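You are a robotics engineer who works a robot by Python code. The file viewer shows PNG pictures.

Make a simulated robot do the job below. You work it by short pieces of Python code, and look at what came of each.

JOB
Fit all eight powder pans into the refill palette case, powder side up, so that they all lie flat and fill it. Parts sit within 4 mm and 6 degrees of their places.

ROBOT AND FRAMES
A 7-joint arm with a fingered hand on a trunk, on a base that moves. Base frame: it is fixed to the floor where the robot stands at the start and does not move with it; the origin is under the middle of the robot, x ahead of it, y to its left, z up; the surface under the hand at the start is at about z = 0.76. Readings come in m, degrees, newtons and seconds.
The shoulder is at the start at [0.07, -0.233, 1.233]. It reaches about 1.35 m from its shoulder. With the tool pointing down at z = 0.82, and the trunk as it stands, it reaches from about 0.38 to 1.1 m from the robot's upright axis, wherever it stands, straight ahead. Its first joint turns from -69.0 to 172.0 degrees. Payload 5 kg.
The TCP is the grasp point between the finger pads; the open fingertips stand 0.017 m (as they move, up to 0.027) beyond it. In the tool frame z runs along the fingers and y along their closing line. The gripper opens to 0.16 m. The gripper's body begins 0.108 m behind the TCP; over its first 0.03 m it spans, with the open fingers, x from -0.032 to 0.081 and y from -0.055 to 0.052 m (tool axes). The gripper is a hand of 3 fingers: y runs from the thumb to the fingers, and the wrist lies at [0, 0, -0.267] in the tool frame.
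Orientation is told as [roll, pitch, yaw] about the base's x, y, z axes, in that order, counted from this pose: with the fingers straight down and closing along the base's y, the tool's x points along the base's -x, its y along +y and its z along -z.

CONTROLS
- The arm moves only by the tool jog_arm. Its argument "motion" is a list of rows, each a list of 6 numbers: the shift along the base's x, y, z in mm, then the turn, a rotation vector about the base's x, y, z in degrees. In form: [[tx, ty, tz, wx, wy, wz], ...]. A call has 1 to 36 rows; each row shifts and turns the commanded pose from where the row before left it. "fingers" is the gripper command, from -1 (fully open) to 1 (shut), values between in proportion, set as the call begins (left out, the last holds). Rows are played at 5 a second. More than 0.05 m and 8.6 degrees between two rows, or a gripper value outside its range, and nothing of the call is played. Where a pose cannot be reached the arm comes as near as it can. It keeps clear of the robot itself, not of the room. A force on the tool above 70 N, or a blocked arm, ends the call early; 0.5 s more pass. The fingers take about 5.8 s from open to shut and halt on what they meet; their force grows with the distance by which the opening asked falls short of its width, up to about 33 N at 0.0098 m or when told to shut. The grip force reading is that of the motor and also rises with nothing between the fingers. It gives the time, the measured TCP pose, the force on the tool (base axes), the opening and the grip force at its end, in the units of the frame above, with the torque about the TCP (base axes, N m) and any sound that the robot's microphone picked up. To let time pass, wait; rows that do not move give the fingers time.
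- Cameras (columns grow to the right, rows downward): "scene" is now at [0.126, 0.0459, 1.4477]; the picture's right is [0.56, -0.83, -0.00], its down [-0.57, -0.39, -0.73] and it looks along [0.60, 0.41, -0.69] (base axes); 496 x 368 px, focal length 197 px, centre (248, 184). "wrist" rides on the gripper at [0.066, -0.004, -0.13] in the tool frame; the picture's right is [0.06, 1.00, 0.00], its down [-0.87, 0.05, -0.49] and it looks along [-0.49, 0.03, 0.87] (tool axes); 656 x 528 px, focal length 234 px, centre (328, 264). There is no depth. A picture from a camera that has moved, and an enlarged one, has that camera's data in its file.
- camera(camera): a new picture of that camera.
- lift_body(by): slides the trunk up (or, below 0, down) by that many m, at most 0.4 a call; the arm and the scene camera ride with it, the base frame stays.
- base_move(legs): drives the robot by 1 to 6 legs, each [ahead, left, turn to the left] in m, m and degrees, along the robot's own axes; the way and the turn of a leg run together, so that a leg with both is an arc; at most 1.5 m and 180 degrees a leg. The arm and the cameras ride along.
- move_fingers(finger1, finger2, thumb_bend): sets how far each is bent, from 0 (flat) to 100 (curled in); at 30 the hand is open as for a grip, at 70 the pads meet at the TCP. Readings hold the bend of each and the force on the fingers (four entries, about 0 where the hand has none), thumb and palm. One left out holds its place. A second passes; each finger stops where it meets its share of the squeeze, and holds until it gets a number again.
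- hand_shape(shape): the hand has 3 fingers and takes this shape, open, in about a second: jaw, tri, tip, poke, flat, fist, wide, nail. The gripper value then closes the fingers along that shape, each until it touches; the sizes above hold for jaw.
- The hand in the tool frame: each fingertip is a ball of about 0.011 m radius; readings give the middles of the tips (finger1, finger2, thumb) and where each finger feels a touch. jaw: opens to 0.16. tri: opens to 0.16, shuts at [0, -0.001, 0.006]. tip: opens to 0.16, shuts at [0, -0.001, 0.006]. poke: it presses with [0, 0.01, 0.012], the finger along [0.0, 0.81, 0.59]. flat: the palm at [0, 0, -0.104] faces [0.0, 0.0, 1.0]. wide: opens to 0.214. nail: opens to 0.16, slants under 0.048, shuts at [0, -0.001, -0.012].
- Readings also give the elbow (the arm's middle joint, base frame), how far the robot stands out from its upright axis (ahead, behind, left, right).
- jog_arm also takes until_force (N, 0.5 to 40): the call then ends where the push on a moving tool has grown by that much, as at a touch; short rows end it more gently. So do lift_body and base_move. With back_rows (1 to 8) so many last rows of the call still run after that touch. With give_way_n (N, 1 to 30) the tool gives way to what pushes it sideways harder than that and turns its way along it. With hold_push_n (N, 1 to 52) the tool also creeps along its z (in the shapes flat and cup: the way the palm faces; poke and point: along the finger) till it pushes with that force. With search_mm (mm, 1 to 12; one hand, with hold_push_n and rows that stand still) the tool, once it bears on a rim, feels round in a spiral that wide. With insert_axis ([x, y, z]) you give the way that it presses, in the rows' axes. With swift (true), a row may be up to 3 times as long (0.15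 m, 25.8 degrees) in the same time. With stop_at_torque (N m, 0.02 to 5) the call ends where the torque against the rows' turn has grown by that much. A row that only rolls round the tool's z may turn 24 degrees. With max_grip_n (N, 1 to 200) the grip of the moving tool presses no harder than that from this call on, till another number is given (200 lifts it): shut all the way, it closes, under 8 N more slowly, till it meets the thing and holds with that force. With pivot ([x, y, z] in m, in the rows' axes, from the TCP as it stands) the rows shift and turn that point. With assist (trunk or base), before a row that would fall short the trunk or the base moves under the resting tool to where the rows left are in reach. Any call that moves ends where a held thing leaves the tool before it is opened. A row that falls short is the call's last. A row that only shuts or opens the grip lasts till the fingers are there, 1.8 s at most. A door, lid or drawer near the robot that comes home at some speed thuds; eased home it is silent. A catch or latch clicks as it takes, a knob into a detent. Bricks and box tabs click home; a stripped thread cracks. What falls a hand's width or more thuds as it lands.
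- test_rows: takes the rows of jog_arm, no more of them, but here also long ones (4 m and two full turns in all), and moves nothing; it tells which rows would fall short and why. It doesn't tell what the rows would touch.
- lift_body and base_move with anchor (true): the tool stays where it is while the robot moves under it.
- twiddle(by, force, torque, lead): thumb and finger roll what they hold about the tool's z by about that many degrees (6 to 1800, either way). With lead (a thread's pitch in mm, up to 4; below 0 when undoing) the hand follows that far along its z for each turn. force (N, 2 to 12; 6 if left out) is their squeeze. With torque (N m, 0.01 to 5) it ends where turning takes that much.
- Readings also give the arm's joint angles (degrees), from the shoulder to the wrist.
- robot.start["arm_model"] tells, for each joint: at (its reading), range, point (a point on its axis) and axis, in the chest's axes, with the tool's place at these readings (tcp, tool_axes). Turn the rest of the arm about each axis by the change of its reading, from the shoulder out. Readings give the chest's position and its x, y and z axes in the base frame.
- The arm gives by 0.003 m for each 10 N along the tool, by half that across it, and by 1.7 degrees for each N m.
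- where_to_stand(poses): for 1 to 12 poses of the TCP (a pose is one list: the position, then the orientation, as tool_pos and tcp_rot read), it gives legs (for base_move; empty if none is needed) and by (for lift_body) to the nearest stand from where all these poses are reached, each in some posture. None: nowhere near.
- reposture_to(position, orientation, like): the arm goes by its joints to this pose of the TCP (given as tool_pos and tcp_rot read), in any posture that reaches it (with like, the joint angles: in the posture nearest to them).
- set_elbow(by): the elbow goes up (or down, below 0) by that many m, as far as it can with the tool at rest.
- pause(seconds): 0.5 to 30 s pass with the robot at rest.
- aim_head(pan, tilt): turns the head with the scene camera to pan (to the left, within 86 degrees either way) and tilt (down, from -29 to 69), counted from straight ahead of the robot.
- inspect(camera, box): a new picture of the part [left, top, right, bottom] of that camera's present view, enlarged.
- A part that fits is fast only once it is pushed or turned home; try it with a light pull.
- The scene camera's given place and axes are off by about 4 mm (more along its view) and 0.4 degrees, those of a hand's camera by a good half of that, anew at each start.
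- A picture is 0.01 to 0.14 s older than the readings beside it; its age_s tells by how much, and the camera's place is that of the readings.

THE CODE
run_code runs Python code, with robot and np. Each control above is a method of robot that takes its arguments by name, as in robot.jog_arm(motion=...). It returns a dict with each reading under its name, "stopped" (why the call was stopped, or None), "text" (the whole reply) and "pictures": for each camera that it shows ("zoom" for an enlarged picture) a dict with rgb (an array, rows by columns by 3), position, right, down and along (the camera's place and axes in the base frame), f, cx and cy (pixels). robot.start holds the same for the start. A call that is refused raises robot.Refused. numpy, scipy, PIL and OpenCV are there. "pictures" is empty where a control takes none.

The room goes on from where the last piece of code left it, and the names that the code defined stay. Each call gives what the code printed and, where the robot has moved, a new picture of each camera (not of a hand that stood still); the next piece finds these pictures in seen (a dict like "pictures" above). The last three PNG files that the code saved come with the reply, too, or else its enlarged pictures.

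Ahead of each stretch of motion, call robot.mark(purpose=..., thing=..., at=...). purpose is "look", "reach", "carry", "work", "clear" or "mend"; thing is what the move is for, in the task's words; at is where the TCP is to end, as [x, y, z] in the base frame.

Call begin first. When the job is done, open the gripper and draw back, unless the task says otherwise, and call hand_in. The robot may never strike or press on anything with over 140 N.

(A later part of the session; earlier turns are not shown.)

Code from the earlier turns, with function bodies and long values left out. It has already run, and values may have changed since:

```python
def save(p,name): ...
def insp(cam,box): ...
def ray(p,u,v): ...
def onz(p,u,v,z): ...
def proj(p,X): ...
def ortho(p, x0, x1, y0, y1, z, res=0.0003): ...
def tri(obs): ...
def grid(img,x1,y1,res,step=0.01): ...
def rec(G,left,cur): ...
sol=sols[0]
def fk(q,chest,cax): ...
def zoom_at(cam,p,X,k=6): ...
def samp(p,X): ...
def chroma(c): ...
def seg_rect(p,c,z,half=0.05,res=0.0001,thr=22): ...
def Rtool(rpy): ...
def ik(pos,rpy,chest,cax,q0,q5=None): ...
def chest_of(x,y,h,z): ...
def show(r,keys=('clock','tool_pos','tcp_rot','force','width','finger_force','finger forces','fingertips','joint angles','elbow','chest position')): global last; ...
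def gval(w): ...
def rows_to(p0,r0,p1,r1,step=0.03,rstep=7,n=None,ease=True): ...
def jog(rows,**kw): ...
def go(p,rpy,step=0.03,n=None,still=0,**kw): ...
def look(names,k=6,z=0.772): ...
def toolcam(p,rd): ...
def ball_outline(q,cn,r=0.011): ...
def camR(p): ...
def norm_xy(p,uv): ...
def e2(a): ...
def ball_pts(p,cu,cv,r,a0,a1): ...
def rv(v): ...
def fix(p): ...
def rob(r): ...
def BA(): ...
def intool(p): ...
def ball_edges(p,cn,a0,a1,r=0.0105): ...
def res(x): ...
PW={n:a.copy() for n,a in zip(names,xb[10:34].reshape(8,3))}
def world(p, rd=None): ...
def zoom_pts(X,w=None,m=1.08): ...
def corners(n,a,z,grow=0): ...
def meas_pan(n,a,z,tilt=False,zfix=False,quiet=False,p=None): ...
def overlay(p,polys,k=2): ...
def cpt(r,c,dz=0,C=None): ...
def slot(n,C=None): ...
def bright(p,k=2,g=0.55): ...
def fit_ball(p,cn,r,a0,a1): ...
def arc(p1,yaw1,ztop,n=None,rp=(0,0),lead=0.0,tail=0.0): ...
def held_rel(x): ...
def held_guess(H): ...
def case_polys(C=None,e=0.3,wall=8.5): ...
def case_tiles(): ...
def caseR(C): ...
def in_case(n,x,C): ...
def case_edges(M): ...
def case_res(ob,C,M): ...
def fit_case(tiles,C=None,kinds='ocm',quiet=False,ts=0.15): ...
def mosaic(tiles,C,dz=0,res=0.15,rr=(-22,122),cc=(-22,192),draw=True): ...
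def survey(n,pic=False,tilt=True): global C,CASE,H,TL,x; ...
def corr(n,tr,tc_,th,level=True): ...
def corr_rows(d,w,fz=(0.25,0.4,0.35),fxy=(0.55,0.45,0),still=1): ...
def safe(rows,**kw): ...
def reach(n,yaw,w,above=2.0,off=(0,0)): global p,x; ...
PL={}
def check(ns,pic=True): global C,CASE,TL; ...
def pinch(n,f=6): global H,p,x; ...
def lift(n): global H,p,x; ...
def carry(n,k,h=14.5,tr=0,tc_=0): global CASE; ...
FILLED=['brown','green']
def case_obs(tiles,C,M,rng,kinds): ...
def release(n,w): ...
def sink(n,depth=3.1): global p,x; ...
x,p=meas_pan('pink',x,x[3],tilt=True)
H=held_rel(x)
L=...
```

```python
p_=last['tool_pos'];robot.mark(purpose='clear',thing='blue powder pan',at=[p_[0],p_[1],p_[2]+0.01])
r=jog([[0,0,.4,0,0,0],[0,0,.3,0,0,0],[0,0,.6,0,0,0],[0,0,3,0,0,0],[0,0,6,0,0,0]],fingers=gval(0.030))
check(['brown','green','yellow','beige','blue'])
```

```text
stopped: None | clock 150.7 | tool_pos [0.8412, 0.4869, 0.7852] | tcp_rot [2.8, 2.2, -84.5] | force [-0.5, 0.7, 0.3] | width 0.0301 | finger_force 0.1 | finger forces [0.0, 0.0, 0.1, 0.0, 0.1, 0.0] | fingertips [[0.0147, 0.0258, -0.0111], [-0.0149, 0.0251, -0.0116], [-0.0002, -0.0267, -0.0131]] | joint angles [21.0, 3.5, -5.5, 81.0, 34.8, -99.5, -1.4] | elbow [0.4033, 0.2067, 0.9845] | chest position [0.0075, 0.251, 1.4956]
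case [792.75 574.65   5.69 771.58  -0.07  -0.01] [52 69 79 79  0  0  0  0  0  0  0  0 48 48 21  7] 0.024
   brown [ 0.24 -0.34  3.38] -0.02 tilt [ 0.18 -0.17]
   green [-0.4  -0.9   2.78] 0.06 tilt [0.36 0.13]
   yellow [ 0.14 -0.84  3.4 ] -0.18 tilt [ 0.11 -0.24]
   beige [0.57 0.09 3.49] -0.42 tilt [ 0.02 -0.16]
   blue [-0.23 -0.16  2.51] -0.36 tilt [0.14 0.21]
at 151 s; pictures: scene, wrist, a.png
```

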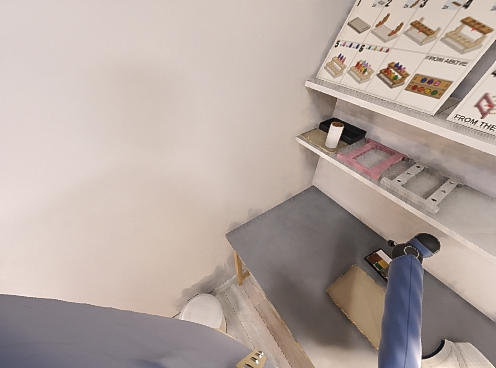

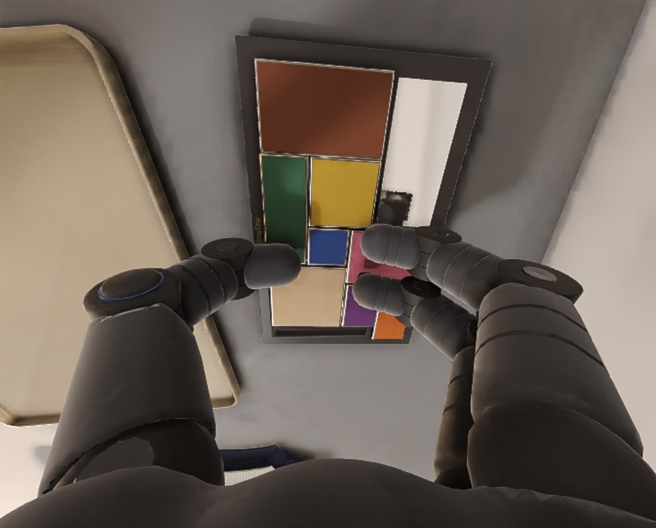

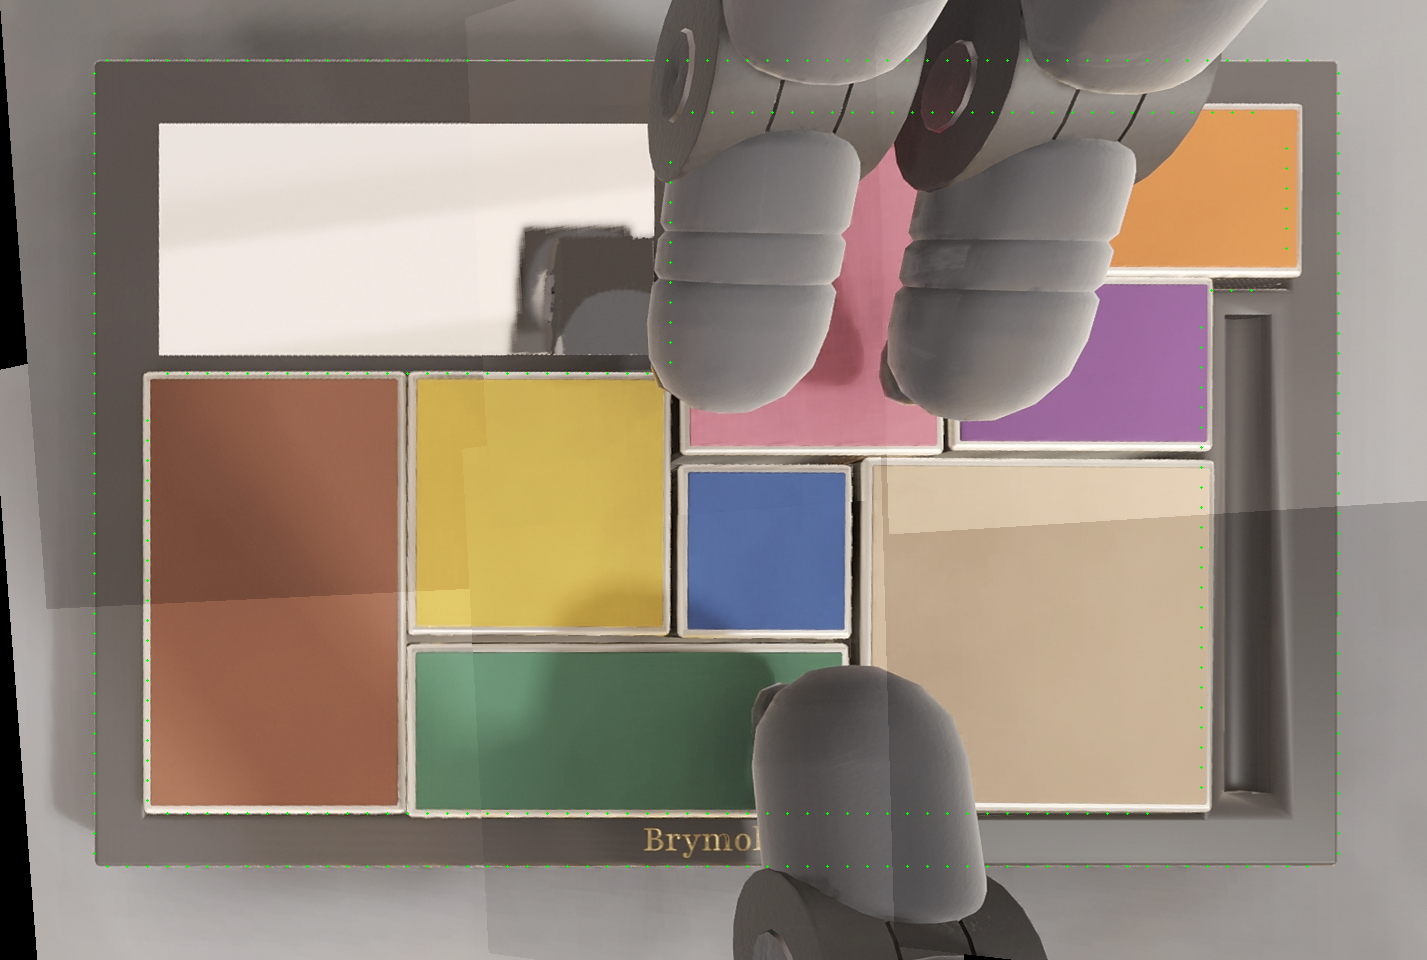

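```python
t=[0.68,0.46,0.84]
robot.mark(purpose='clear',thing='refill palette case',at=t)
r=safe([[0,0,6,0,0,0],[0,0,10,0,0,0]]+rows_to(np.array(last['tool_pos'])+[0,0,0.016],last['tcp_rot'],t,[0,0,-5],n=15),fingers=-1,max_grip_n=200)
check(list(sol),pic=False)
save(zoom_pts(case_polys()[1],m=1.3),'a.png')
save(zoom_at('scene',robot.camera(camera='scene')['pictures']['scene'],[0.83,0.49,0.77],5),'b.png')
```

```text
stopped: None | clock 154.6 | tool_pos [0.6802, 0.4602, 0.8411] | tcp_rot [0.1, 0.1, -4.9] | force [-0.7, -0.2, -0.2] | width 0.1592 | finger_force 0.1 | finger forces [0.1, 0.0, 0.1, 0.0, 0.0, 0.0] | fingertips [[0.0145, 0.0908, 0.0066], [-0.0151, 0.0907, 0.0061], [-0.0005, -0.0926, 0.0048]] | joint angles [8.1, 1.4, -5.0, 104.6, 5.4, -112.5, -51.1] | elbow [0.2947, 0.1499, 0.9446] | chest position [0.0069, 0.2496, 1.4954]
case [795.74 574.82   5.68 772.2    0.13   0.04] [95  0 79 55  0  0  0  0  0  0  0  0 36 41 20 20] 0.027
   brown [-0.07 -0.42  3.5 ] -0.01 tilt [ 0.17 -0.01]
   green [-0.5  -1.04  3.39] 0.01 tilt [-0.06  0.13]
   beige [-1.08 -0.02  4.53] -0.4 tilt [ 0.18 -0.09]
   yellow [-0.02 -0.93  3.4 ] -0.22 tilt [ 0.09 -0.02]
   blue [ 1.87 -0.6   1.45] -0.26 tilt [0.1  0.03]
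   pink [-1.66 -0.15  4.41] -0.07 tilt [ 0.16 -0.55]
   purple [1.83 0.21 2.67] -0.25 tilt [0.05 0.12]
   orange [0.82 0.12 3.  ] -0.19 tilt [-0.05  0.08]
at 155 s; pictures: scene, wrist, a.png, b.png
```

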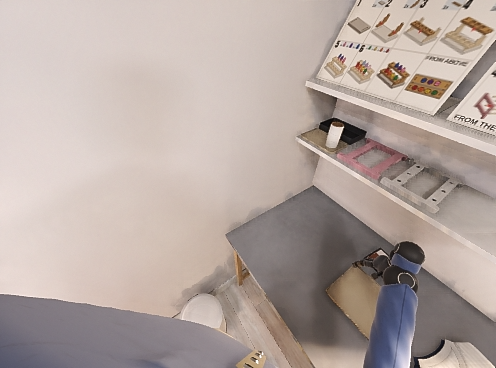

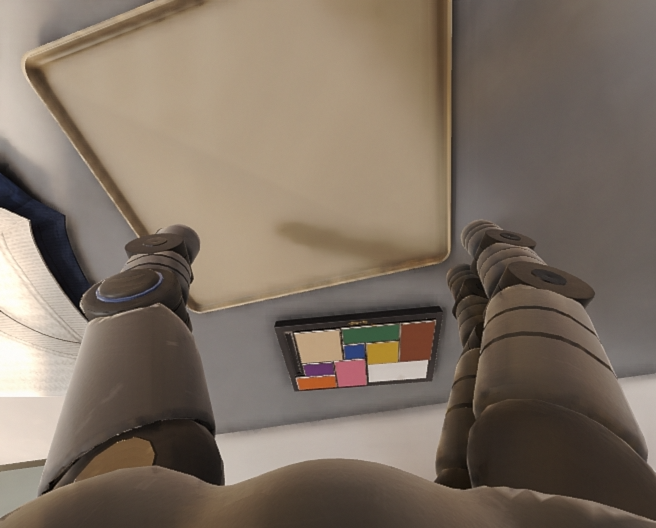

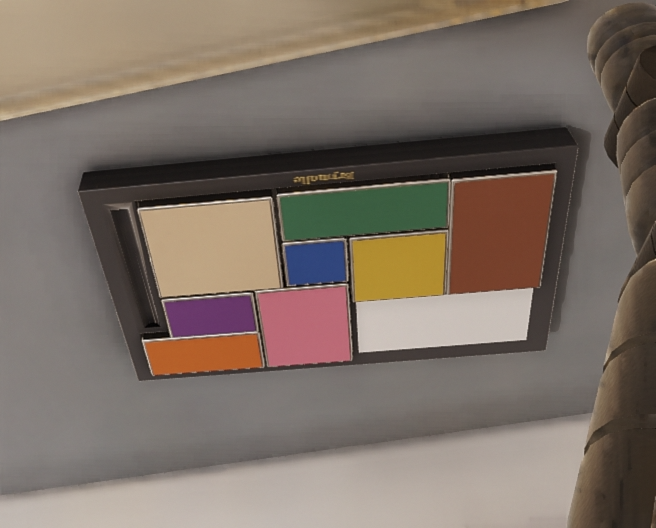

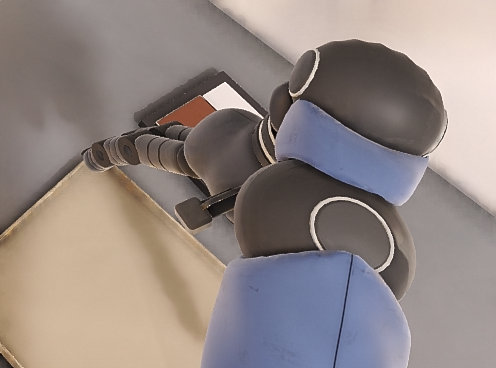

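Request:
hand_in()

```text
Handed in.
```

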